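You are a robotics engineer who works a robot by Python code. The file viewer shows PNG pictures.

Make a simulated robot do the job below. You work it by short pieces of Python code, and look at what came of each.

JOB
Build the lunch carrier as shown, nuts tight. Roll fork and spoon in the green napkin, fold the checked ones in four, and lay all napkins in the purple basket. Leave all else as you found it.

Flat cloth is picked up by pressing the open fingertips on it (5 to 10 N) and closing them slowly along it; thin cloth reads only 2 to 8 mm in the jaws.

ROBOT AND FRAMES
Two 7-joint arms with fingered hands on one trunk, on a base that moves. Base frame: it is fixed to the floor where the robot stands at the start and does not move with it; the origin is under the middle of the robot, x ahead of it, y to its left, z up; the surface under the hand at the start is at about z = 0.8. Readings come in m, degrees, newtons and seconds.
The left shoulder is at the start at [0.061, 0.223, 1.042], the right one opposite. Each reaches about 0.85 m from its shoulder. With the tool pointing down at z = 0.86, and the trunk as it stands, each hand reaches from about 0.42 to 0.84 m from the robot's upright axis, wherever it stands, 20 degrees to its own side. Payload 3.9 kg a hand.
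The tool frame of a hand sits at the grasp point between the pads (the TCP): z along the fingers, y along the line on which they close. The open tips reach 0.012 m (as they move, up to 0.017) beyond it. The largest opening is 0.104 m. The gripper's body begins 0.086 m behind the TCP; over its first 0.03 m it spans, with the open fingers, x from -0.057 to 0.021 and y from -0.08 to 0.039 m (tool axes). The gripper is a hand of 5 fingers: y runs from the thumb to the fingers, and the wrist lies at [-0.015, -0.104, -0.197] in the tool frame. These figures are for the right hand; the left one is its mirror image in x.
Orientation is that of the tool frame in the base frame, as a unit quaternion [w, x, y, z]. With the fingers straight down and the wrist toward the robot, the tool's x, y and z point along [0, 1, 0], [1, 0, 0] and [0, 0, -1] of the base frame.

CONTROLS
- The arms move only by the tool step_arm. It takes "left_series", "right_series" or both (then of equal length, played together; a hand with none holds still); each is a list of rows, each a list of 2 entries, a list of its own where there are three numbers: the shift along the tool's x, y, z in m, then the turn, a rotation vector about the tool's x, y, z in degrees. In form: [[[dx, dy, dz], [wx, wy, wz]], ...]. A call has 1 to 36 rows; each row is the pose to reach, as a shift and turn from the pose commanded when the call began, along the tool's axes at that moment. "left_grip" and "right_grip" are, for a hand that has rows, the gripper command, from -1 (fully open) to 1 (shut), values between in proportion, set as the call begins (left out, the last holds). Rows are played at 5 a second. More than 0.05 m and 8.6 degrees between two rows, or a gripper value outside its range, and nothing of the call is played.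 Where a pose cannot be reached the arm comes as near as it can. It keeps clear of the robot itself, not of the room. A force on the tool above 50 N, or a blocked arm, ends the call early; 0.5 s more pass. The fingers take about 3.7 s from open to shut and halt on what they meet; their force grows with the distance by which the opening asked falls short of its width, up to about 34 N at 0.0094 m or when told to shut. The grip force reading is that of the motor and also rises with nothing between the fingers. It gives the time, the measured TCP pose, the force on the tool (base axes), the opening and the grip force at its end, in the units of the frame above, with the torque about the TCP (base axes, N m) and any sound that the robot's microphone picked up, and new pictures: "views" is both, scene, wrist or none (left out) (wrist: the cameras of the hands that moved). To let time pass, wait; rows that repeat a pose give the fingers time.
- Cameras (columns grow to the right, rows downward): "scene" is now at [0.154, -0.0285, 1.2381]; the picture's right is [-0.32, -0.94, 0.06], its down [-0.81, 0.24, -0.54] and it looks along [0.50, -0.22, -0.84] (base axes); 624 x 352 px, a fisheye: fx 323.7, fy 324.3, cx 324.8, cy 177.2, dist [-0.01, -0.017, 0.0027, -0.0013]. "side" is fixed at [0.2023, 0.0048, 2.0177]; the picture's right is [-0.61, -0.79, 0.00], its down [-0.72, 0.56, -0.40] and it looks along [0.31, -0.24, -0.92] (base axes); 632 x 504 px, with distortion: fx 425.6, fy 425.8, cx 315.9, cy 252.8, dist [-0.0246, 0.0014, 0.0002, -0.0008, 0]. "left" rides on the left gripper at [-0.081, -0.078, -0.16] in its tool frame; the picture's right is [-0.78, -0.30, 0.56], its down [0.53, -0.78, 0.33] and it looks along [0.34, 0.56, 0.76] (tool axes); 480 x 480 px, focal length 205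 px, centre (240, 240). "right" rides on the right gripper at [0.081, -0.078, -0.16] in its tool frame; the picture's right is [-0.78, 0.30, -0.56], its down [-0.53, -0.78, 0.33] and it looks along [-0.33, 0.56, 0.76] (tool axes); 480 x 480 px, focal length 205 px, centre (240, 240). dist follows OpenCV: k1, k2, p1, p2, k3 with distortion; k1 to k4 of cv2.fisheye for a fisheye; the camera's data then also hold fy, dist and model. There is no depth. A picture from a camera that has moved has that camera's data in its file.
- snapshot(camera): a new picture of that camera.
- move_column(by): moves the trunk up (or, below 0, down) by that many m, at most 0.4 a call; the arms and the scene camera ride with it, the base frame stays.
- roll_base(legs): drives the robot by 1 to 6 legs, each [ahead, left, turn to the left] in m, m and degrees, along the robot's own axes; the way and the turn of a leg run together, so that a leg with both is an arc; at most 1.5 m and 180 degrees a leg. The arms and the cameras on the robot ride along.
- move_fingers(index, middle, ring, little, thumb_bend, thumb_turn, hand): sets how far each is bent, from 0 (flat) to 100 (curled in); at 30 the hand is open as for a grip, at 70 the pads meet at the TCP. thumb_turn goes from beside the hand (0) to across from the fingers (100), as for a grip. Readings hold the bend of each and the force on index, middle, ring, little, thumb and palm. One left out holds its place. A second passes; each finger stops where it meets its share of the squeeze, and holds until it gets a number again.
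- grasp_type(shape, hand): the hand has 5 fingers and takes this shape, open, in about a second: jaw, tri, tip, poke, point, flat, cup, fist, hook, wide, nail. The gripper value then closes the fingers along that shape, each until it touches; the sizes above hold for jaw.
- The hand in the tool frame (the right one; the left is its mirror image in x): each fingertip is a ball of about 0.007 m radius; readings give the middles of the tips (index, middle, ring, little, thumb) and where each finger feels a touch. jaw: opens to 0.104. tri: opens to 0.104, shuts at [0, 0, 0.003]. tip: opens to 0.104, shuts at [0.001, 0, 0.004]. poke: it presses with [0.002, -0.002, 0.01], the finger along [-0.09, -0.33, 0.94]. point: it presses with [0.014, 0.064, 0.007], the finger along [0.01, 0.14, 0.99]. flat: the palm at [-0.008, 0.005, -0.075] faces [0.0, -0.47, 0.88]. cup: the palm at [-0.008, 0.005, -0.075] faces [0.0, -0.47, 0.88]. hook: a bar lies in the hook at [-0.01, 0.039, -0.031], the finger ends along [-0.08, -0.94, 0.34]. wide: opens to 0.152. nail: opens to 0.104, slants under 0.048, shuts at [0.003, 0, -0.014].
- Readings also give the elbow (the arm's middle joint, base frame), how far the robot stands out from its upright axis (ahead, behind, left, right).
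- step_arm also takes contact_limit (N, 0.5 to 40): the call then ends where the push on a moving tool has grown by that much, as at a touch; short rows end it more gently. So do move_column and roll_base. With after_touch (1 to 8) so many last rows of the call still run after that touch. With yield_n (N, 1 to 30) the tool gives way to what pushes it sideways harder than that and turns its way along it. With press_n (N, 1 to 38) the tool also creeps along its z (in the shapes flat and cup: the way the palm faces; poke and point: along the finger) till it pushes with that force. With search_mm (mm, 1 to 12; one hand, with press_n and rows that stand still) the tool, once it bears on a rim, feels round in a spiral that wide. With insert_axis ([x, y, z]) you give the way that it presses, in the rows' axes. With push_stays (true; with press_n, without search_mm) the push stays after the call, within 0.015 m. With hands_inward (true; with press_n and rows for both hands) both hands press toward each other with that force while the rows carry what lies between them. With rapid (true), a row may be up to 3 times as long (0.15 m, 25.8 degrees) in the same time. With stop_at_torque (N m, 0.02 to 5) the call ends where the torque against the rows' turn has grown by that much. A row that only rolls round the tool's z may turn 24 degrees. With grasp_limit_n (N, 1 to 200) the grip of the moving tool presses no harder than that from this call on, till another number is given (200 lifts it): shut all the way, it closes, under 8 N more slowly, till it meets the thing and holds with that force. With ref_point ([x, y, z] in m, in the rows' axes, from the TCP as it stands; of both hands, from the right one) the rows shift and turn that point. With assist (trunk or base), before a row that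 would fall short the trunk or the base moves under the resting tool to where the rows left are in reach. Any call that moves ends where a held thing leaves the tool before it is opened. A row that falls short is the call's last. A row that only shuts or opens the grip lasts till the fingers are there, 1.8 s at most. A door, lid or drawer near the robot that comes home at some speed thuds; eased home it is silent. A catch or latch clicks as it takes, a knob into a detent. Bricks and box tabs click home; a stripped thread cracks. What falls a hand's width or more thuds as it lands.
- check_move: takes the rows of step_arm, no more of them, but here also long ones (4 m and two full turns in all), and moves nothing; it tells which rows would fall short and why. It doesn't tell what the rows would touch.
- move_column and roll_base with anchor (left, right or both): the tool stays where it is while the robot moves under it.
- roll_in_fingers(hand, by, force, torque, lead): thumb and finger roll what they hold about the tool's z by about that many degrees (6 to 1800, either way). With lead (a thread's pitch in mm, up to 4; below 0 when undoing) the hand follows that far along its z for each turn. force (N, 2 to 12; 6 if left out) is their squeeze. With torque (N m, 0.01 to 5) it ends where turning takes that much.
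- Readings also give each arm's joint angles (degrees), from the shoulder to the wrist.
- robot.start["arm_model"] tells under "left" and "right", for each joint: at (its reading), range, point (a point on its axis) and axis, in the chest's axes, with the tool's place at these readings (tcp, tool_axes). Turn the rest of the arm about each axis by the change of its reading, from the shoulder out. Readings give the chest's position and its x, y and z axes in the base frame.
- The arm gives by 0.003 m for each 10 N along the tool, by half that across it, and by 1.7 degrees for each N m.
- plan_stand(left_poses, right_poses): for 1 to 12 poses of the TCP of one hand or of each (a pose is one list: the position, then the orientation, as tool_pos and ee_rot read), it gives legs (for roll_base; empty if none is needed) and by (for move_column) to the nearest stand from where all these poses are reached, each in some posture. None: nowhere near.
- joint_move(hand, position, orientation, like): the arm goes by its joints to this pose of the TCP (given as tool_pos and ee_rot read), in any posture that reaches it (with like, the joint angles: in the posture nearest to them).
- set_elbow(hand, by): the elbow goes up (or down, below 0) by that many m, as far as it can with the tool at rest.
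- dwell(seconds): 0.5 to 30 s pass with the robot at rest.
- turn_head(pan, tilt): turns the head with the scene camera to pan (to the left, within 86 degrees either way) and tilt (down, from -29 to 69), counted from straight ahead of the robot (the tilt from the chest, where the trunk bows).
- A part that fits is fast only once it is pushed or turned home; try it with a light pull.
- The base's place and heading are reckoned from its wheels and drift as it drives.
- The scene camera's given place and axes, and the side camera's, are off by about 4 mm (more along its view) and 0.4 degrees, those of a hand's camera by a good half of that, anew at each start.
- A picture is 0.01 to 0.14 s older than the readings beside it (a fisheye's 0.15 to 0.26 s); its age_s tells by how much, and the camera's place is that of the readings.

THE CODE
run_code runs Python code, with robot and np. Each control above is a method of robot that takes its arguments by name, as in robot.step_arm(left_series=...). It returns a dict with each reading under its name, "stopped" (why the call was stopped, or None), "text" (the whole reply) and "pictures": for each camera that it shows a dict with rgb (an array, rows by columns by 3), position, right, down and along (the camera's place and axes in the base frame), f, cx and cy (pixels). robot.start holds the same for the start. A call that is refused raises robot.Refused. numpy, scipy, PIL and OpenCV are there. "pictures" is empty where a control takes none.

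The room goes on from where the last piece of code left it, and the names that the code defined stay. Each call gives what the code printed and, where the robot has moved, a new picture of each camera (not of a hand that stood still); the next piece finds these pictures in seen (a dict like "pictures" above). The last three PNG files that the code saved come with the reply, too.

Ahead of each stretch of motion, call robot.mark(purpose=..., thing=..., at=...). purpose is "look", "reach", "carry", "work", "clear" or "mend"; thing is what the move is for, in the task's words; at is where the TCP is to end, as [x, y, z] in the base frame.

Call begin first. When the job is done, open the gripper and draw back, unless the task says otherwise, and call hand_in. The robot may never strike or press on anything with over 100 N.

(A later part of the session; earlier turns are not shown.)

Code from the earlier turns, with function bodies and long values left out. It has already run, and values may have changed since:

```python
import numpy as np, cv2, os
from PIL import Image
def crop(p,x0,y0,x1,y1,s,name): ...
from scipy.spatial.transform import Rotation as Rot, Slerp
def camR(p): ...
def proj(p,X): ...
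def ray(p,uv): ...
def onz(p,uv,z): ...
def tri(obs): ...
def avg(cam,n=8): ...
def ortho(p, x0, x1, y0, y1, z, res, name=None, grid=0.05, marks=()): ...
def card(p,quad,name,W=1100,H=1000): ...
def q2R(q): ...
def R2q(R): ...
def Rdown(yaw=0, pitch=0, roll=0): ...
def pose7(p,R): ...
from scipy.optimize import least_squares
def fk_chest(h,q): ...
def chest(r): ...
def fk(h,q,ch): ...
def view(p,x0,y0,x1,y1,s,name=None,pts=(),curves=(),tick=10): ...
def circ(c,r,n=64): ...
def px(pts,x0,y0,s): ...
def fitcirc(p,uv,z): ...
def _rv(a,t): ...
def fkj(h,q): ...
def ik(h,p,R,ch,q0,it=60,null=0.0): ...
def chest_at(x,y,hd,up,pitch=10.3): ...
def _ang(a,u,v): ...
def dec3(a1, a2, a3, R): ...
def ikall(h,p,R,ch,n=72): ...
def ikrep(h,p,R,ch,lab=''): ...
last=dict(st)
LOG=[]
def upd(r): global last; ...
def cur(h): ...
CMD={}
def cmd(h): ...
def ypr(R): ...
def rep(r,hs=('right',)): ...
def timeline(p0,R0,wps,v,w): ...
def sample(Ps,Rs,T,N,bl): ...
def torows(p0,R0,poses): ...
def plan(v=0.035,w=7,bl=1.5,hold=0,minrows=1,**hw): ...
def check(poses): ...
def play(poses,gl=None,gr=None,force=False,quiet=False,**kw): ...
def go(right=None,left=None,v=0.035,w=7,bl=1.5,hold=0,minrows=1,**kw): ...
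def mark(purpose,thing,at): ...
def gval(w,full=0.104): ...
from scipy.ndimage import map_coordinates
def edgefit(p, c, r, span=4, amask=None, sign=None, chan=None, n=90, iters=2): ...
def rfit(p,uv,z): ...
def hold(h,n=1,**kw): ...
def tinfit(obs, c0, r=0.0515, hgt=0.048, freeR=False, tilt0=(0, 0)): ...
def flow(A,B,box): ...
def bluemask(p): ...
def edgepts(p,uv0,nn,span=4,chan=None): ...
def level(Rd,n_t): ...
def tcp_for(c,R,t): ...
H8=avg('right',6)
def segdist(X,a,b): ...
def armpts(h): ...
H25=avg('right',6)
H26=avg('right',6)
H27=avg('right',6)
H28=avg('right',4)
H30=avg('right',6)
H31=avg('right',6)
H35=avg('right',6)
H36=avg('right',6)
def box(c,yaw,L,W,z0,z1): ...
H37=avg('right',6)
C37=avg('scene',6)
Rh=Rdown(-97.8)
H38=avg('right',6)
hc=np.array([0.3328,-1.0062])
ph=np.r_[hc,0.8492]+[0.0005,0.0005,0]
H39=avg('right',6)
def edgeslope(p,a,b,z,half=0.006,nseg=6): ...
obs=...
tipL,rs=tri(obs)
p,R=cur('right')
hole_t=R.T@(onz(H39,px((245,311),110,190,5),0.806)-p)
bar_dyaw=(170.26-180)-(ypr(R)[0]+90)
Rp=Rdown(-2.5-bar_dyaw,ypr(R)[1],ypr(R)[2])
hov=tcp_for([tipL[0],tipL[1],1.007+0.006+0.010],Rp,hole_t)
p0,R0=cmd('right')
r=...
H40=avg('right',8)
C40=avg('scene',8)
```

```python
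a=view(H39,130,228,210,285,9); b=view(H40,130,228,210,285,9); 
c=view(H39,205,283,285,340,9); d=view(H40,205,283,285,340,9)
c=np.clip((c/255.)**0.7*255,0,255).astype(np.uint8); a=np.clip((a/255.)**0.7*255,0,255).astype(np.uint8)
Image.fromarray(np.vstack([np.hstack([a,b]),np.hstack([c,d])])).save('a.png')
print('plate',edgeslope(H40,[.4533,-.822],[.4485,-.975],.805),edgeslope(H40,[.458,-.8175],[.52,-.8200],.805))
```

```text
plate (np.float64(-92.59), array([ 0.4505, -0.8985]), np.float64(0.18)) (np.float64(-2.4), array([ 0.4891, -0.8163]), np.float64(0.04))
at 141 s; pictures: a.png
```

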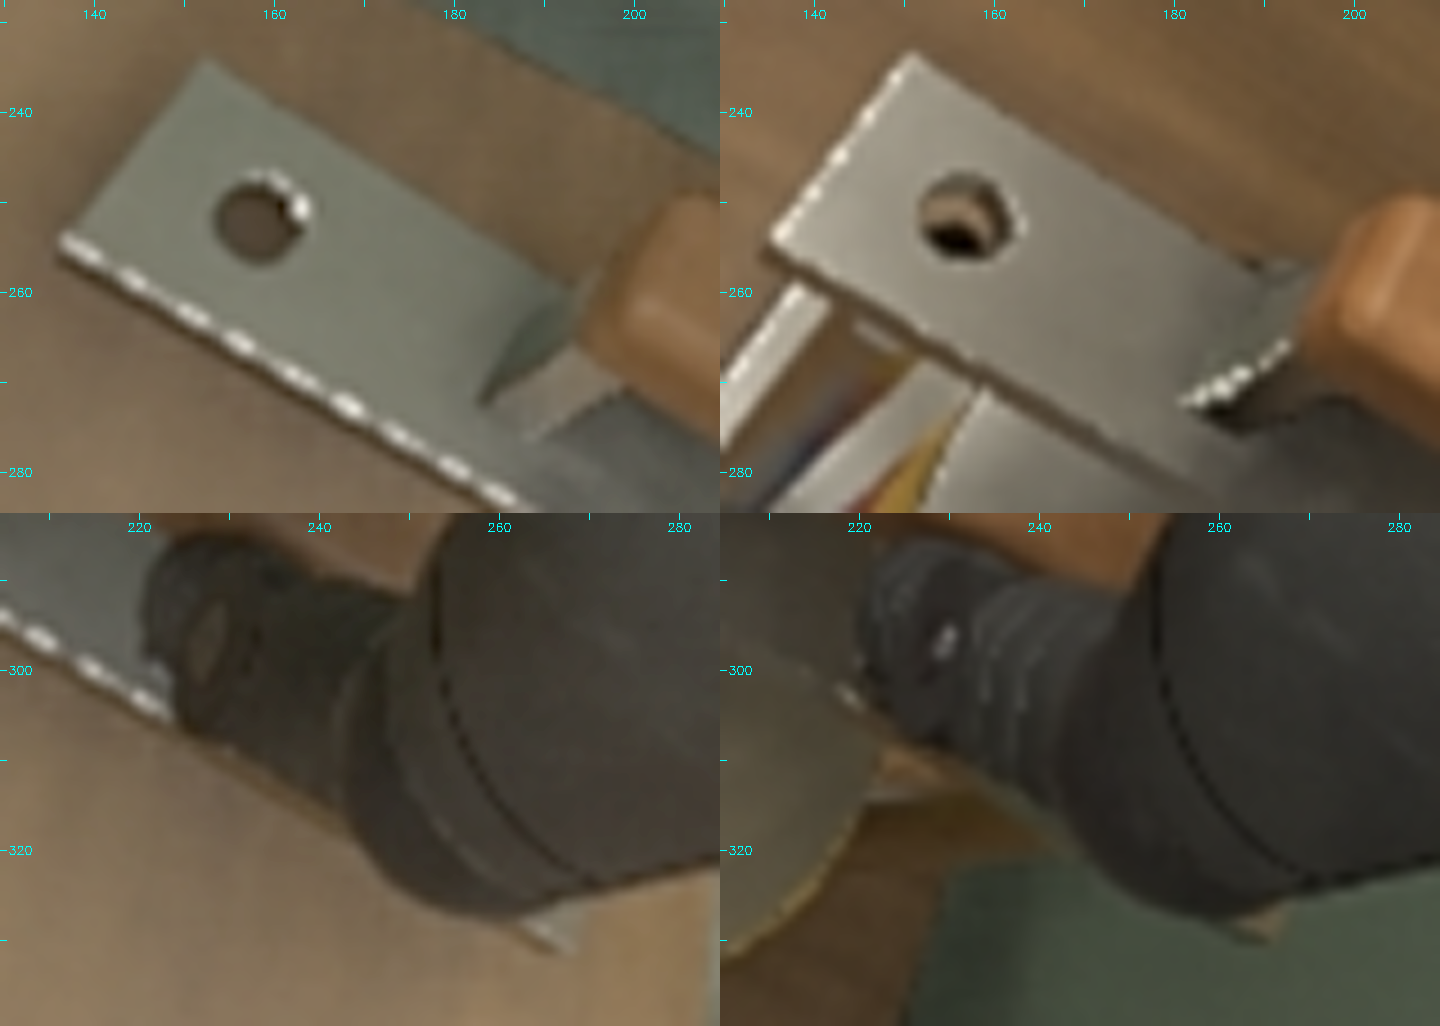

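```python
def toolcam(P_,h='right',rd=None):
    p,R=rd; q=dict(P_); q['position']=R.T@(P_['position']-p)
    for k in('right','down','along'): q[k]=R.T@P_[k]
    return q
rd39=(np.array([0.3335,-1.0055,0.8493]),q2R([l for l in LOG if abs(l['time']-135.7)<.05][-1]['right_ee_rot']))
T39=toolcam(H39,rd=rd39); T40=toolcam(H40,rd=cur('right'))
print(T39['position'],T40['position'],T39['along'],T40['along'])
u39=np.array([px((207,58),130,228,9),px((57,255),130,228,9),px((262,218),130,228,9),px((480,403),130,228,9),px((565,953-513),205,283,9),px((655,300),130,228,9),px((700,470),110,190,5)])
zz=[.806,.800,.806,.806,.800,.853,.853]
X=np.array([rd39[1].T@(onz(H39,u,z)-rd39[0]) for u,z in zip(u39,zz)])
du=np.array([(-1.55,-.6),(-1.7,-.1),(-1.65,-.1),(-1.9,0),(-1.9,-1.2),(-.4,0),(0,-.1)])
W=np.array([1,1,1,.5,1,.6,.3])[:,None]
def res(x):
    Y=Rot.from_rotvec(x[3:]).apply(X-[0,0,.003])+[0,0,.003]+x[:3]
    return np.r_[((proj(T39,Y)-u39-du)*W/0.25).ravel(),x[:3]/0.0005]
s=least_squares(res,np.zeros(6),x_scale=[1e-3]*3+[1e-2]*3); print(s.x[:3],np.degrees(s.x[3:]),np.round(s.fun,1))
dR=Rot.from_rotvec(s.x[3:]); 
a=np.radians(170.26-180); Rbar39=np.array([[np.cos(a),-np.sin(a),0],[np.sin(a),np.cos(a),0],[0,0,1]])   # bar axes in base: x to far hole
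Rbar_t=dR.as_matrix()@rd39[1].T@Rbar39
hole_t2=dR.apply(hole_t-[0,0,.003])+[0,0,.003]+s.x[:3]
p,R=cur('right'); hl=p+R@hole_t2; hr=hl-0.14*(R@Rbar_t)[:,0]
tipR=np.r_[tipL[:2]+0.14*np.array([-np.sin(np.radians(2.5)),-np.cos(np.radians(2.5))]),1.007]
print('holes',hl,hr,'tips',tipL,tipR)
print('scene px pred',proj(C40,hl),proj(C40,hr),'seen',px((313,408),420,85,10),px((795,333),420,85,10))
```

```text
[ 0.0802 -0.077  -0.1598] [ 0.08   -0.0784 -0.1597] [-0.3348  0.5557  0.761 ] [-0.3356  0.5549  0.7612]
[ 0.0004 -0.0001  0.0003] [ 0.2051  1.3255 -0.7042] [-0.6  0.5 -0.5 -0.1  0.7 -0.6  1.4 -0.3  0.1  0.2  0.6  0.4 -0.7 -0.1  0.9 -0.1  0.5]
holes [ 0.5135 -0.8304  1.0239] [ 0.5089 -0.9703  1.0209] tips [ 0.5137 -0.832   1.0077] [ 0.5076 -0.9719  1.007 ]
scene px pred [454.931  128.7313] [501.9036 120.7642] seen [450.85 125.35] [499.05 117.85]
at 141 s; pictures: none, as the robot has not moved
```

```python
def bar_target(ztop,tilt=0.0,yaw=-2.5,L=(0.514,-0.8322)):
    a=np.radians(90+yaw); Rb_=Rot.from_euler('z',a).as_matrix()@Rot.from_euler('y',tilt,degrees=True).as_matrix()
    Rt=Rb_@Rbar_t.T
    return np.r_[L,ztop]-Rt@hole_t2,Rt
p,R=cur('right'); pc_,Rc_=cmd('right'); off=pc_-p; Roff=Rc_@R.T
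def cm(t): return (t[0]+off,Roff@t[1])
t1=cm(bar_target(1.018,0.6)); t2=cm(bar_target(1.004,0.3)); t3=cm(bar_target(0.983,0))
print(t1[0],ypr(t1[1]))
mark('carry','handle',t3[0])
r=go(right=[t1+(0.003,),t2+(0.002,),t3+(0.003,)],bl=0.5,w=1,contact_limit=2.5)
p,R=cur('right'); print('left hole',p+R@hole_t2)
H41=avg('right',8); C41=avg('scene',8)
view(H41,110,190,330,380,5,'a.png'); view(C41,420,85,520,175,10,'b.png')
```

```text
[ 0.5099 -0.9009  1.0626] [-1.2  0.2 -1.8]
t 143.3 stopped: stopped in row 7 (right hand): the force on the tool changed by as much as was asked; the commanded pose now lies on the row's line, as far along as the tool got
   * right_touch : [[0.0084, 0.0092, 0.0034], [-0.0086, 0.0087, 0.0039], None, None, [0.0005, -0.0094, 0.0026]]
   * right joints allow a turn about the tool's z of : [170.0, -140.0]
   * stopped in row 7 (right hand) : the force on the tool changed by as much as was asked; the commanded pose now lies on the row's line, as far along as the tool got
  right [0.5107, -0.9009, 1.0578] ypr [-1.1  0.2 -1.9] F [-0.4, -0.1, -1.0] M [0.01, -0.08, 0.0] w 0.0125 gf 17.9
     ff [8.2, 8.7, 0.0, 0.1, 16.7, 0.0] q [93.0, 90.6, -82.0, 103.3, 81.2, -63.8, 15.1] elb [0.111, -0.953, 1.205]
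left hole [ 0.5139 -0.8325  1.0135]
at 143 s; pictures: scene, right, side, a.png, b.png
```

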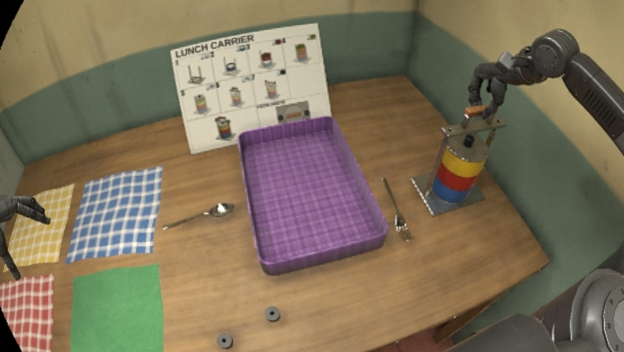

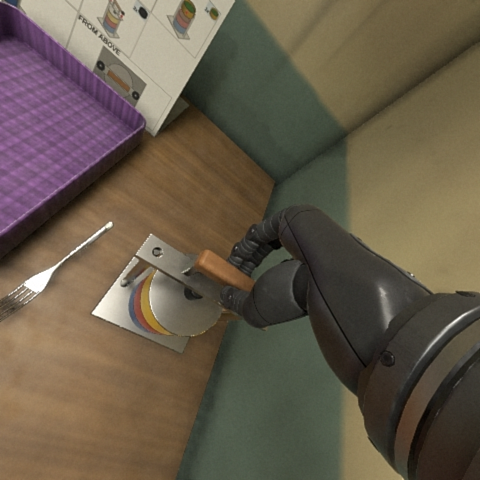

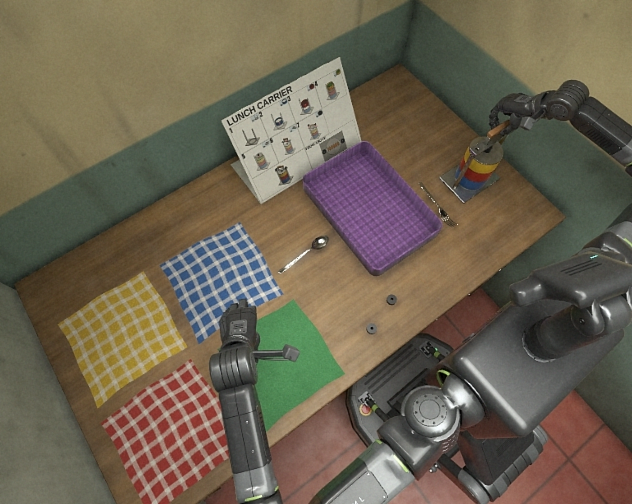

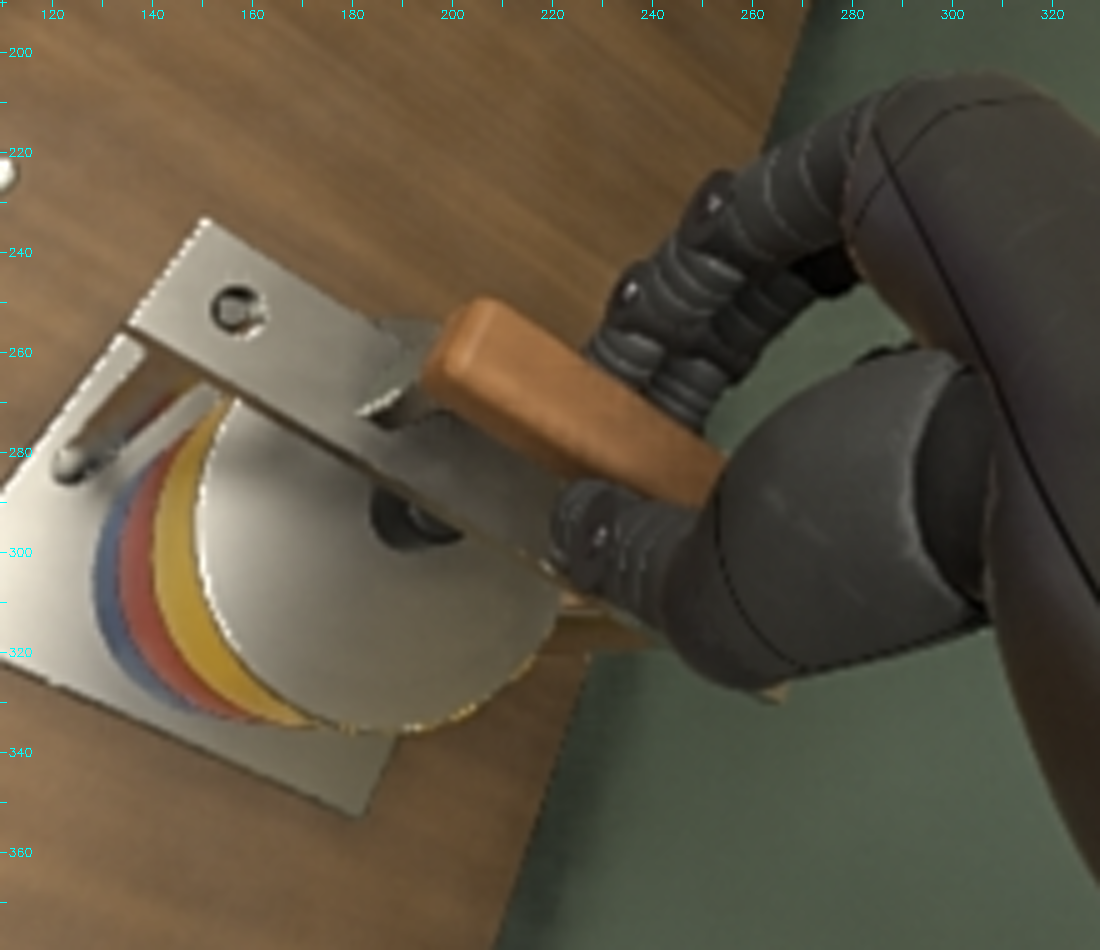

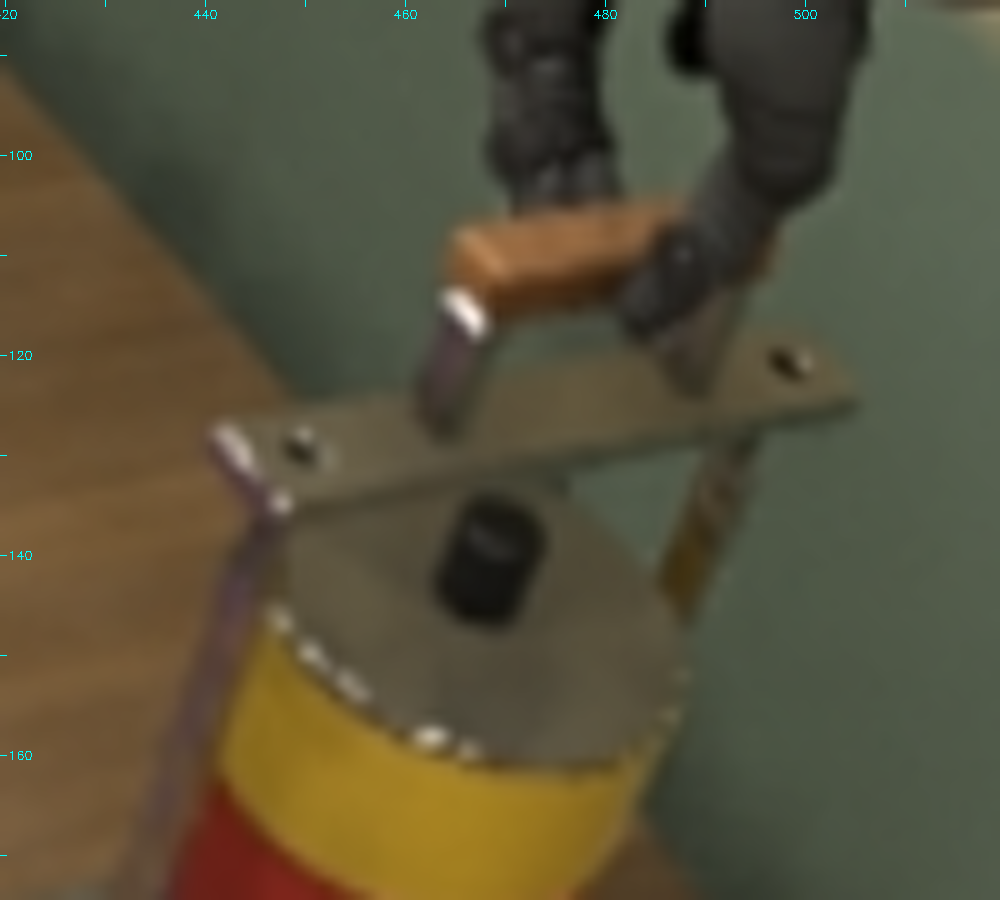

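```python
p,R=cur('right'); hl=p+R@hole_t2
a=view(H41,143,238,171,266,25,tick=0); b=view(H41,143,238,171,266,25,tick=0,curves=[circ(hl,.0050),circ(hl-[0,0,.006],.0050),circ([.514,-.8322,1.007],.0035)])
Image.fromarray(np.hstack([a,b])).save('a.png')
a=view(C37,484,112,508,136,25,tick=0); b=view(C41,484,112,508,136,25,tick=0); c=view(C37,436,120,460,144,25,tick=0); d=view(C41,436,120,460,144,25,tick=0)
Image.fromarray(np.vstack([np.hstack([a,b]),np.hstack([c,d])])).save('b.png')
print(proj(C37,tipL),proj(C37,tipR),proj(C41,tipL),proj(C41,tipR))
```

```text
[453.3617 134.7145] [500.6425 125.8722] [453.4221 134.642 ] [500.715 125.8  ]
at 143 s; pictures: a.png, b.png
```

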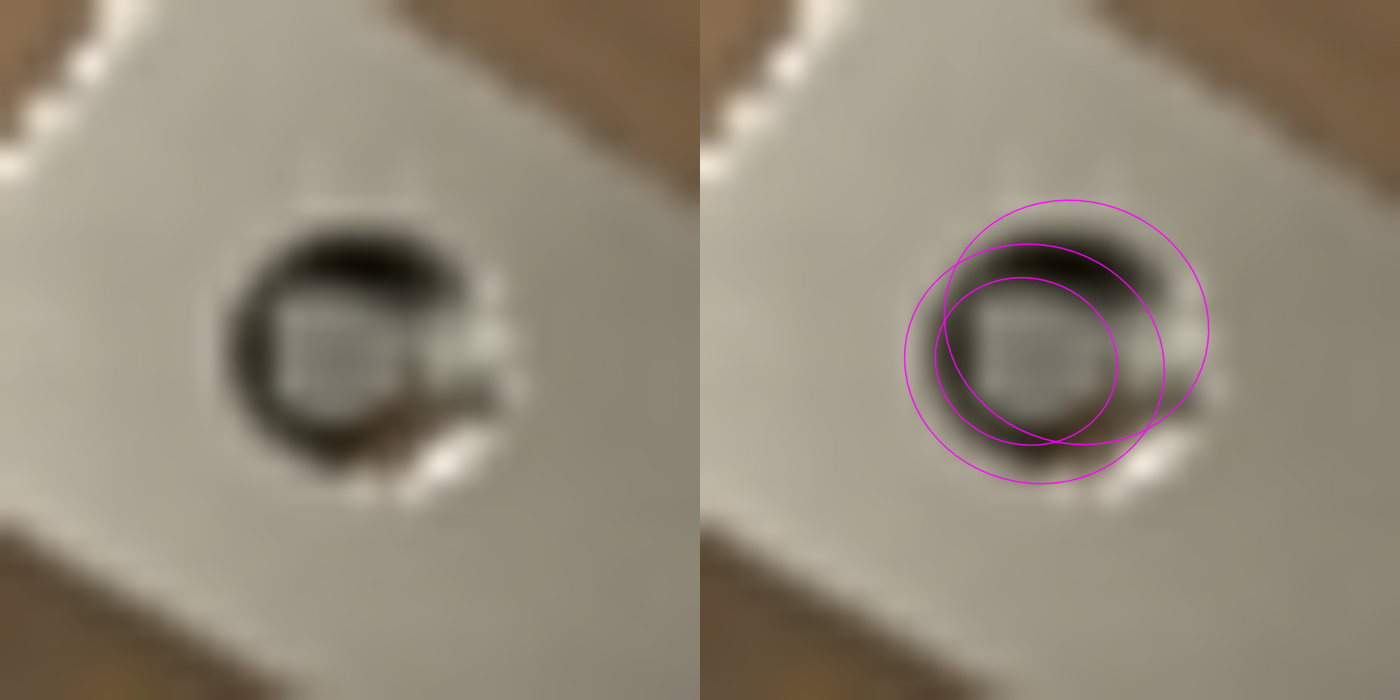

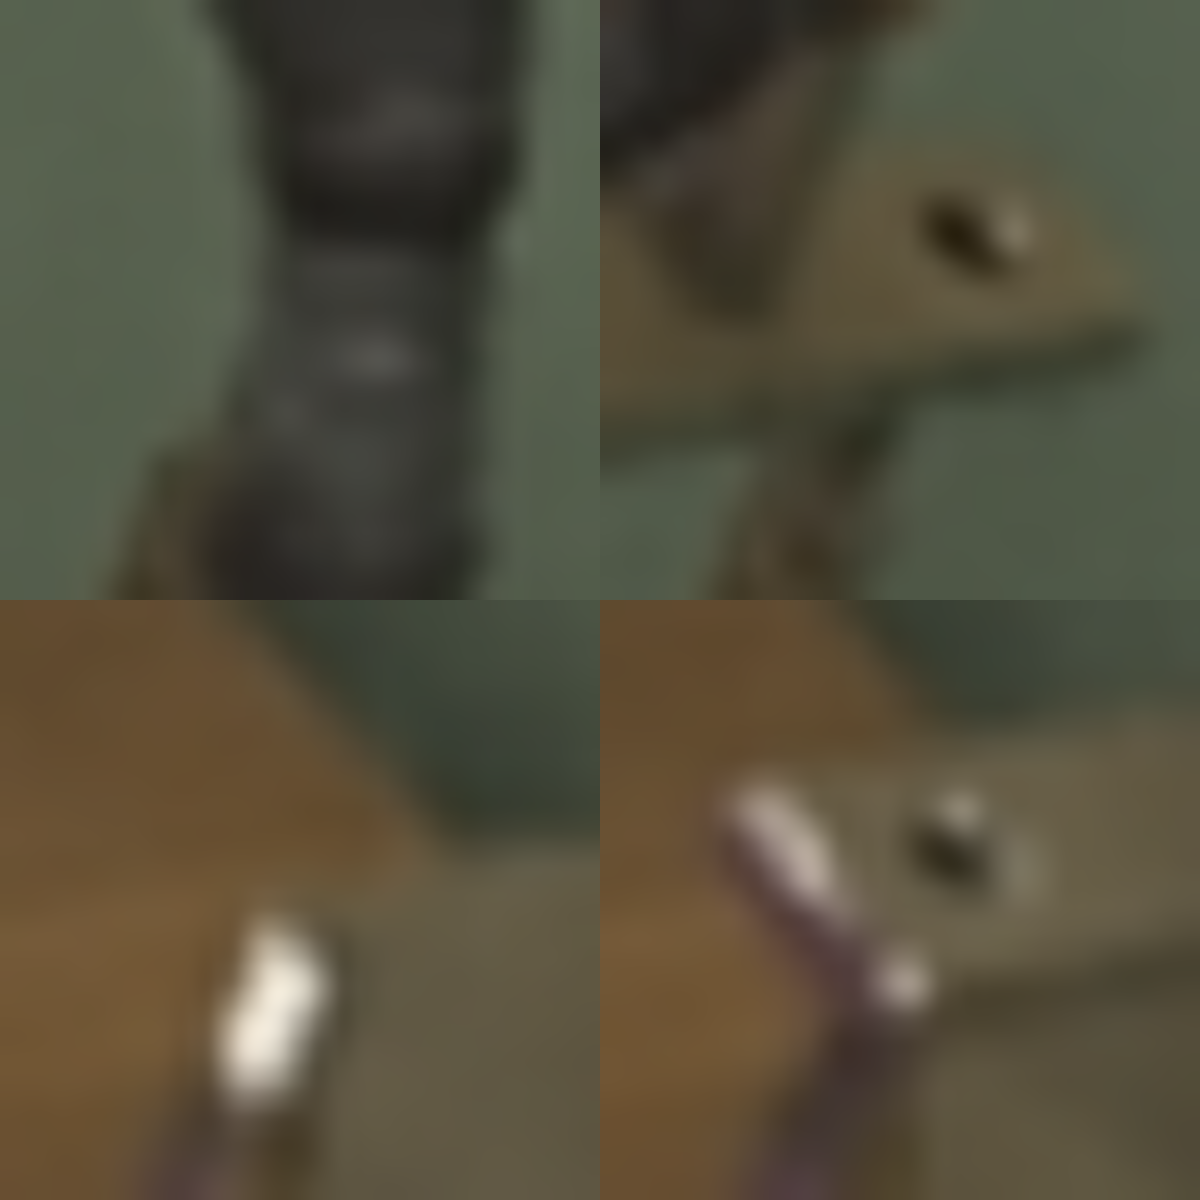

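```python
h_=onz(H41,px((370,350),143,238,25),1.0135); s_=onz(H41,px((340,356),143,238,25),1.0072); print(h_,s_,s_-h_)
# bar edges in this picture
print(edgeslope(H41,[.527,-.822],[.5255,-.85],1.0135,half=.003,nseg=4))
p,R=cur('right')
for nm,u,z in (('far-left',px((193,52),130,228,9),1.0135),('near-left',px((41,255),130,228,9),1.0075),('near-right',px((548,942-513),205,283,9),1.009)): print(nm,onz(H41,u,z))
```

```text
[ 0.5127 -0.8328  1.0135] [ 0.5144 -0.8325  1.0072] [ 0.0016  0.0003 -0.0063]
(np.float64(-92.78), array([ 0.5255, -0.836 ]), np.float64(0.04))
far-left [ 0.526  -0.8187  1.0135]
near-left [ 0.5002 -0.8176  1.0075]
near-right [ 0.4937 -0.9906  1.009 ]
at 143 s; pictures: none, as the robot has not moved
```

```python
p0,R0=cur('right'); d=np.array([0.0016,0.0003,0])
R1=Rot.from_euler('x',0.5,degrees=True).as_matrix()@R0
mark('carry','handle',p0+d-[0,0,0.026])
r=go(right=[(p0+d+[0,0,0.0005],R0,0.001),(p0+d-[0,0,0.008],R0,0.002),(p0+d-[0,0,0.031],R1,0.003)],bl=0.5,w=1,contact_limit=3)
p,R=cur('right'); print('left hole',p+R@hole_t2)
H42=avg('right',8); C42=avg('scene',8)
view(H42,110,190,330,380,5,'a.png'); view(C42,420,85,520,175,10,'b.png')
```

```text
t 146.7 stopped: stopped in row 15 (right hand): the force on the tool changed by as much as was asked; the commanded pose now lies on the row's line, as far along as the tool got
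   * right_touch : [[0.0078, 0.0093, 0.0045], [-0.0079, 0.0091, 0.0047], None, None, [0.0004, -0.0092, 0.0023]]
   * right joints allow a turn about the tool's z of : [170.0, -160.0]
   * stopped in row 15 (right hand) : the force on the tool changed by as much as was asked; the commanded pose now lies on the row's line, as far along as the tool got
  right [0.5118, -0.9006, 1.0337] ypr [-1.3  0.  -1.3] F [0.4, 0.4, -1.1] M [-0.07, -0.13, -0.07] w 0.0125 gf 18.0
     ff [8.2, 9.7, 0.1, 0.0, 16.9, 0.0] q [90.2, 91.0, -83.6, 103.3, 80.6, -59.7, 15.7] elb [0.109, -0.953, 1.204]
left hole [ 0.5151 -0.8317  0.9901]
at 147 s; pictures: scene, right, side, a.png, b.png
```

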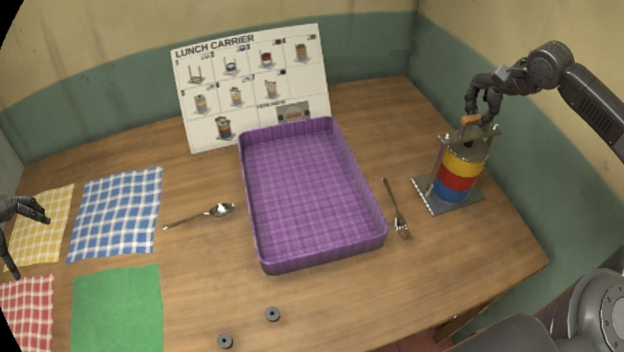

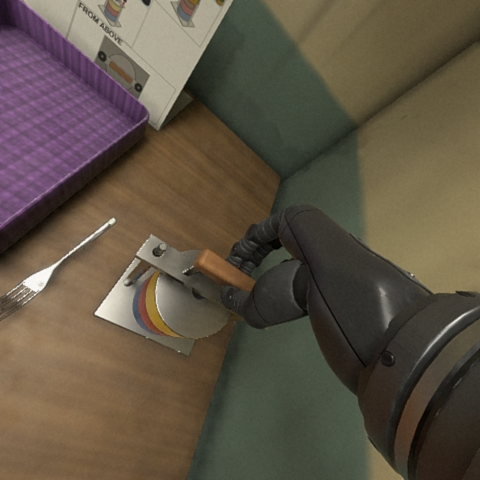

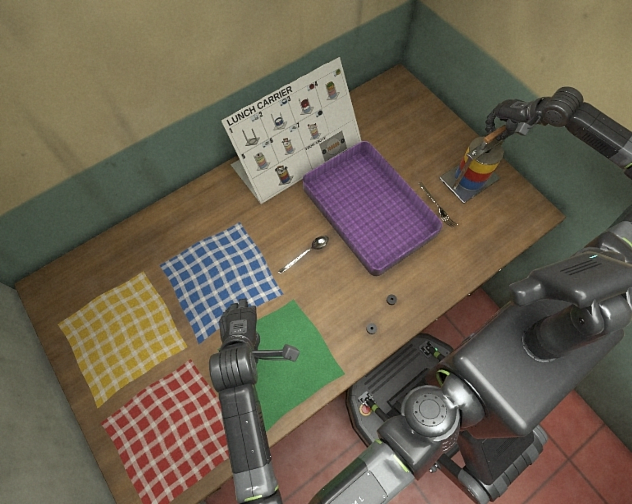

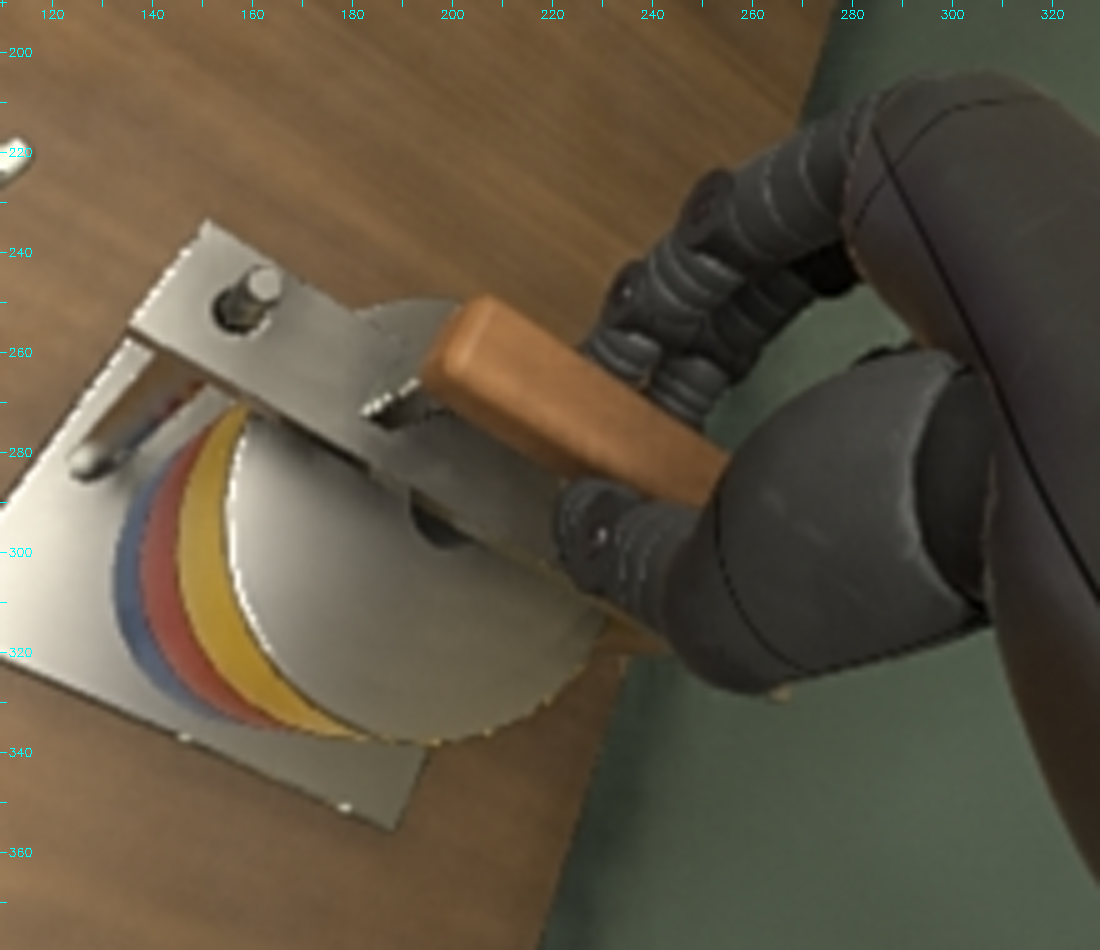

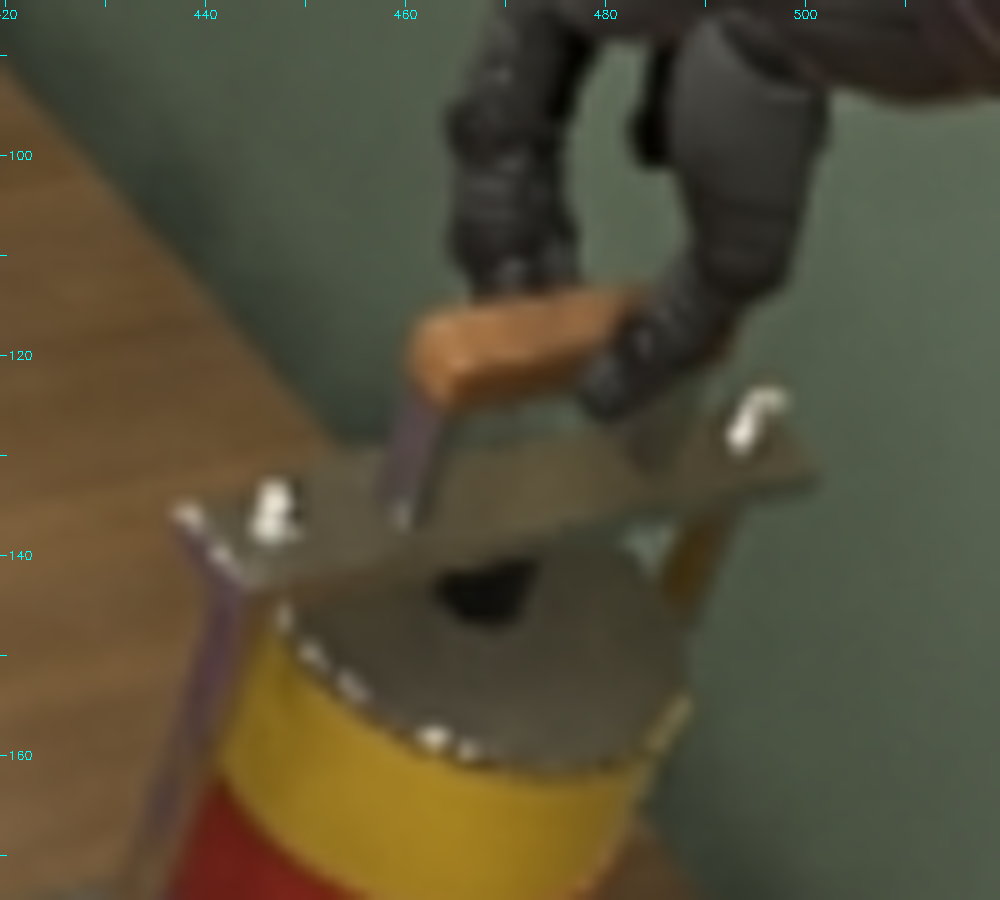

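```python
print(last['time'],last['right_tool_pos'],last['right_grip_width'])
view(H8,325,90,410,165,11,'c.png')
CMD.pop('right',None); p0,R0=cur('right')
mark('clear','handle',p0+[0,0,0.04])
r=hold('right',1,gr=gval(0.036),quiet=True)
r=go(right=[(p0+[0,0.003,0.04],Rdown(0),0.025)],gr=-1,quiet=True)
r=upd(robot.grasp_type(shape='tip',hand='right'))
H43=avg('right',8); C43=avg('scene',8)
nut2=np.array([0.355,-0.408]); Rn=Rdown(12)
mark('reach','nut',np.r_[nut2,0.812])
r=go(right=[([0.50,-0.78,1.07],Rdown(2)),([0.45,-0.52,0.94],Rn),(np.r_[nut2+[0.01,-0.01],0.88],Rn),(np.r_[nut2,0.85],Rn,0.02)],gr=gval(0.046),v=0.04)
H44=avg('right',8); L44=avg('left',6); C44=avg('scene',6)
view(H43,110,190,330,380,5,'a.png'); view(H44,170,240,290,340,9,'b.png')
```

```text
146.7 [0.5118, -0.9006, 1.0337] 0.0125
t 155.4 stopped: None
   * right joints allow a turn about the tool's z of : [20.0, -90.0]
  right [0.3548, -0.4087, 0.8481] ypr [11.9 -0.1 -0.2] F [-0.5, -0.1, -0.5] M [0.03, -0.11, -0.02] w 0.0449 gf 0.0
     ff [0.1, 0.0, 0.0, 0.0, 0.0, 0.0] q [63.1, 21.4, -104.2, 133.4, 18.1, -98.9, 99.5] elb [0.368, -0.727, 1.051]
at 155 s; pictures: scene, right, side, c.png, a.png, b.png
```

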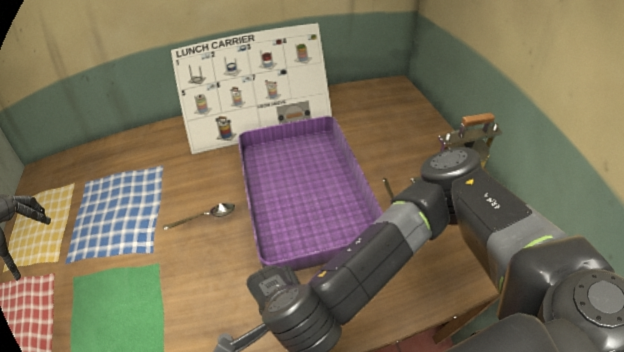

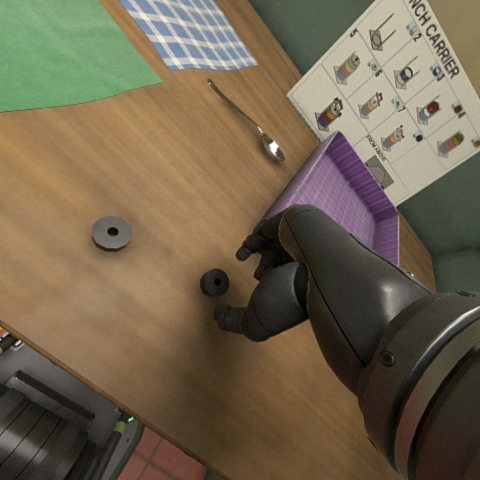

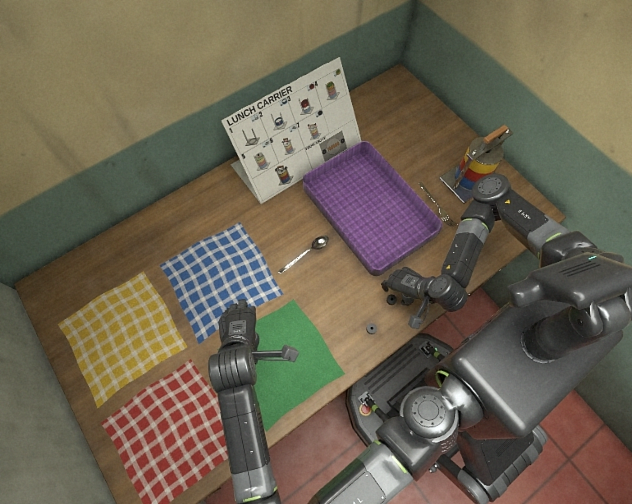

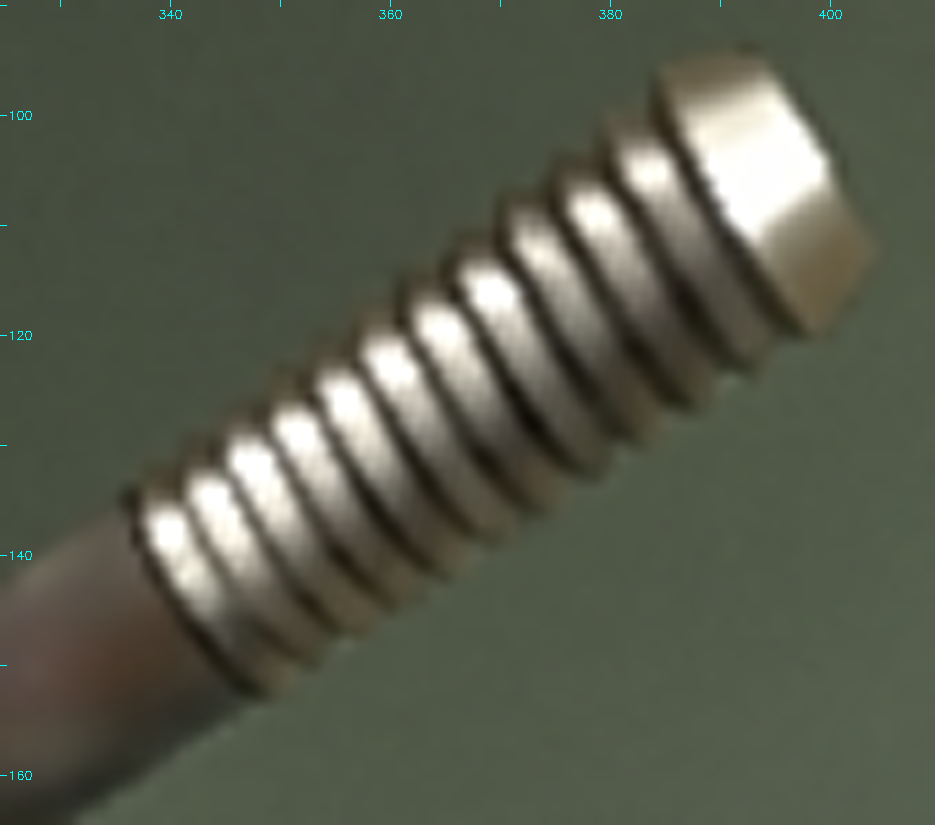

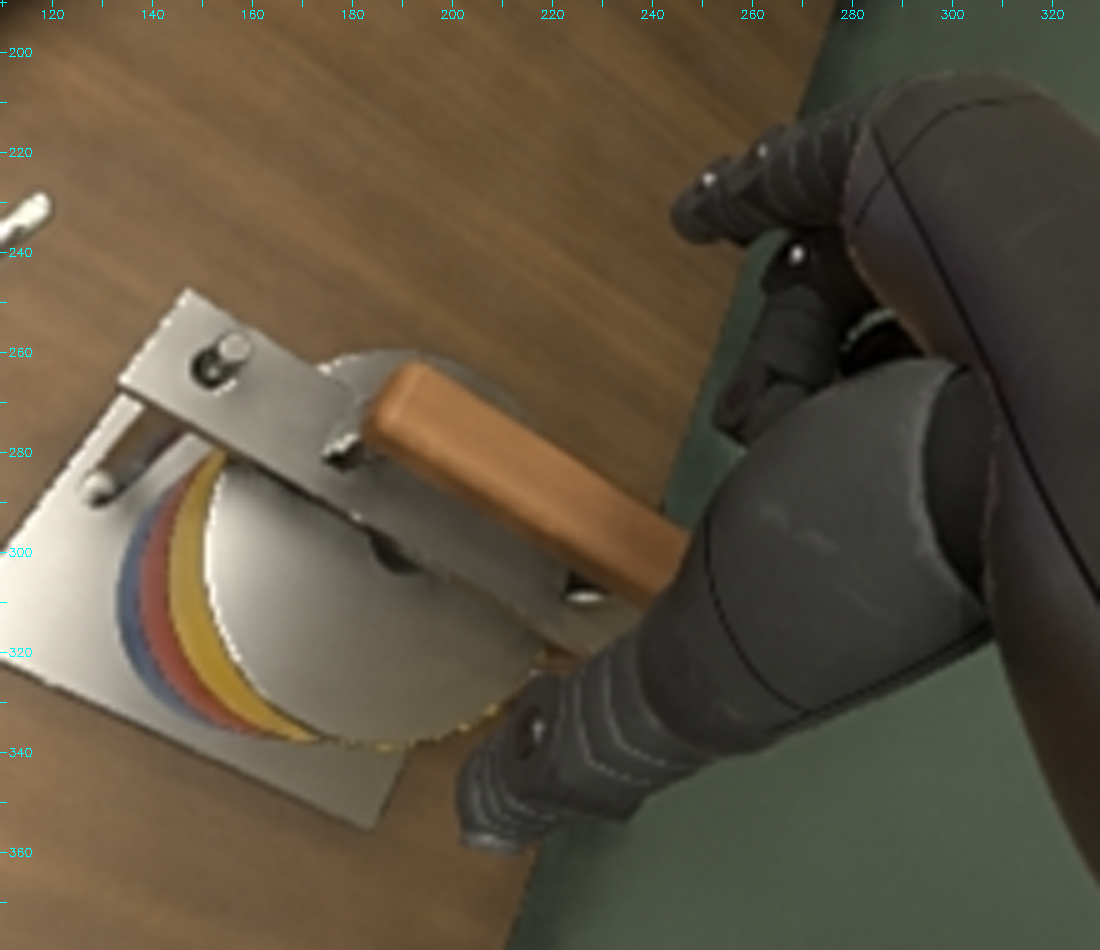

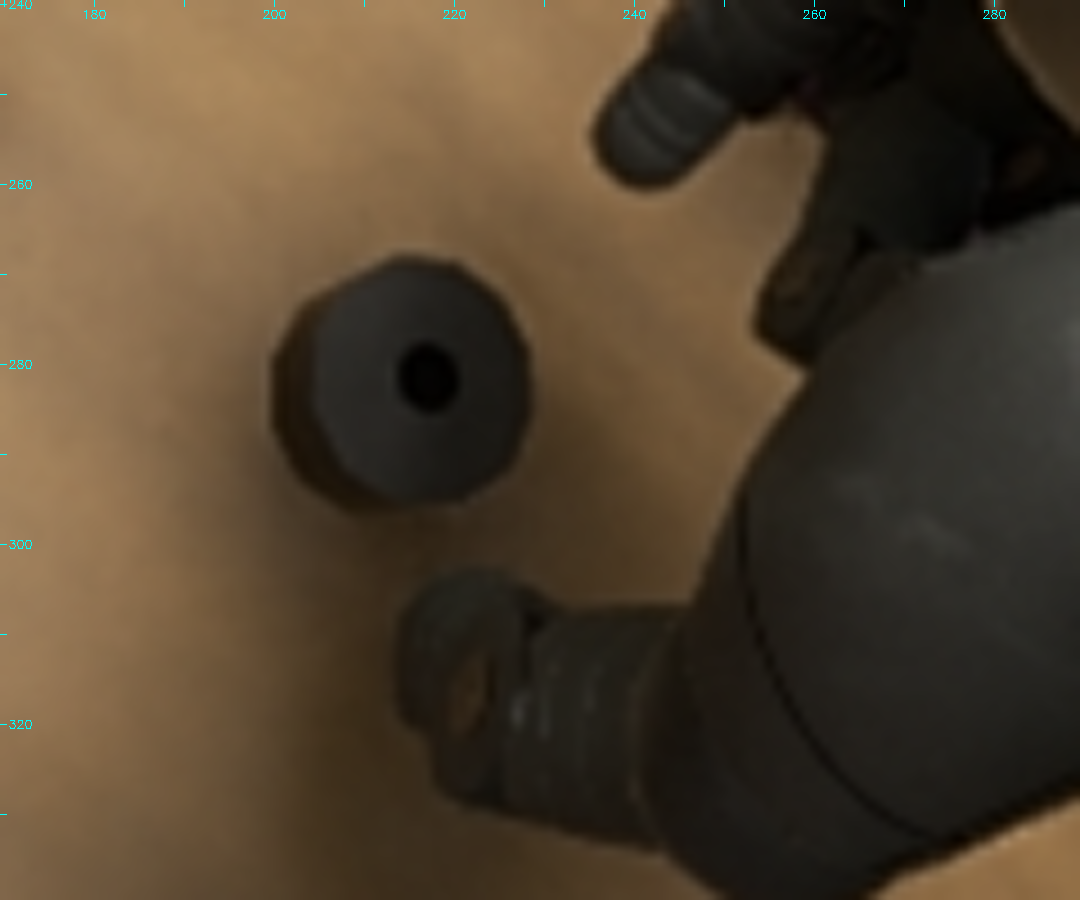

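```python
def onrod(p,uv,xy):
    d=ray(p,uv); t=(np.array(xy)-p['position'][:2])@d[:2]/(d[:2]@d[:2]); return p['position']+t*d
A_=onrod(H8,px(((150+290)/2,(490+688)/2),325,90,11),(.5308,-.878)); B_=onrod(H8,px(((620+750)/2,(128+372)/2),325,90,11),(.5308,-.878)); T_=onrod(H8,px((812,152),325,90,11),(.5308,-.878))
print(A_,B_,T_,'pitch',(B_[2]-A_[2])/10)
top=px([(410,255),(345,290),(314,345),(315,420),(360,485),(425,505),(495,480),(532,400),(520,325),(465,268)],170,240,9)
bot=px([(300,310),(272,375),(280,440),(315,490),(365,513)],170,240,9)
hole=px([(428,341),(398,378),(432,413),(460,378)],170,240,9)
for z in(.811,.813,.815): print(z,fitcirc(H44,top,z),fitcirc(H44,hole,z))
for z in(.80,.802): print(z,fitcirc(H44,bot,z))
print('nut1',onz(H44,np.array([112.8,231.3]),.813))
```

```text
[ 0.53   -0.8791  0.992 ] [ 0.5301 -0.8789  1.0045] [ 0.5302 -0.8788  1.0074] pitch 0.0012465471412901664
0.811 [ 0.3563 -0.4072  0.015   0.0003] [ 0.3568 -0.4074  0.0043  0.    ]
0.813 [ 0.3553 -0.4066  0.0149  0.0003] [ 0.3558 -0.4068  0.0042  0.    ]
0.815 [ 0.3544 -0.4059  0.0147  0.0003] [ 0.3549 -0.4062  0.0042  0.    ]
0.8 [ 0.356  -0.4068  0.0146  0.    ]
0.802 [ 0.3551 -0.4062  0.0144  0.    ]
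nut1 [ 0.3254 -0.3024  0.813 ]
at 155 s; pictures: none, as the robot has not moved
```

```python
nut2=np.array([0.3562,-0.4071])+0.002*Rn[:2,1]+0.0003*Rn[:2,0]
p,R=cur('right'); off=cmd('right')[0]-p
pn=np.r_[nut2,0.8115]
mark('reach','nut',pn)
r=go(right=[(pn+off+[0,0,0.008],Rn,0.015)],gr=gval(0.04),grasp_limit_n=8,quiet=True)
r=go(right=[(pn+off+[0,0,-0.004],Rn,0.002)],bl=0.3,contact_limit=1.5)
print(last['right_fingertips'])
H45=avg('right',6); view(H45,180,235,290,335,9,'b.png')
```

```text
t 158.2 stopped: stopped in row 6 (right hand): the force on the tool changed by as much as was asked; the commanded pose now lies on the row's line, as far along as the tool got
   * right_touch : [[0.0033, 0.029, 0.0118], None, None, None, None]
   * right joints allow a turn about the tool's z of : [70.0, -90.0]
   * stopped in row 6 (right hand) : the force on the tool changed by as much as was asked; the commanded pose now lies on the row's line, as far along as the tool got
  right [0.3574, -0.4064, 0.8124] ypr [11.9 -0.1 -0.2] F [-0.5, 0.1, 0.4] M [-0.03, -0.07, -0.03] w 0.0398 gf 0.1
     ff [0.4, 0.0, 0.1, 0.0, 0.1, 0.0] q [60.6, 21.4, -107.8, 128.4, 13.5, -94.3, 100.2] elb [0.36, -0.727, 1.038]
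[[0.0003, 0.0264, 0.0032], [-0.0091, -0.0028, -0.0469], [-0.025, -0.0072, -0.0549], [-0.0355, -0.008, -0.0617], [0.0003, -0.0281, 0.0029]]
at 158 s; pictures: scene, right, side, b.png
```

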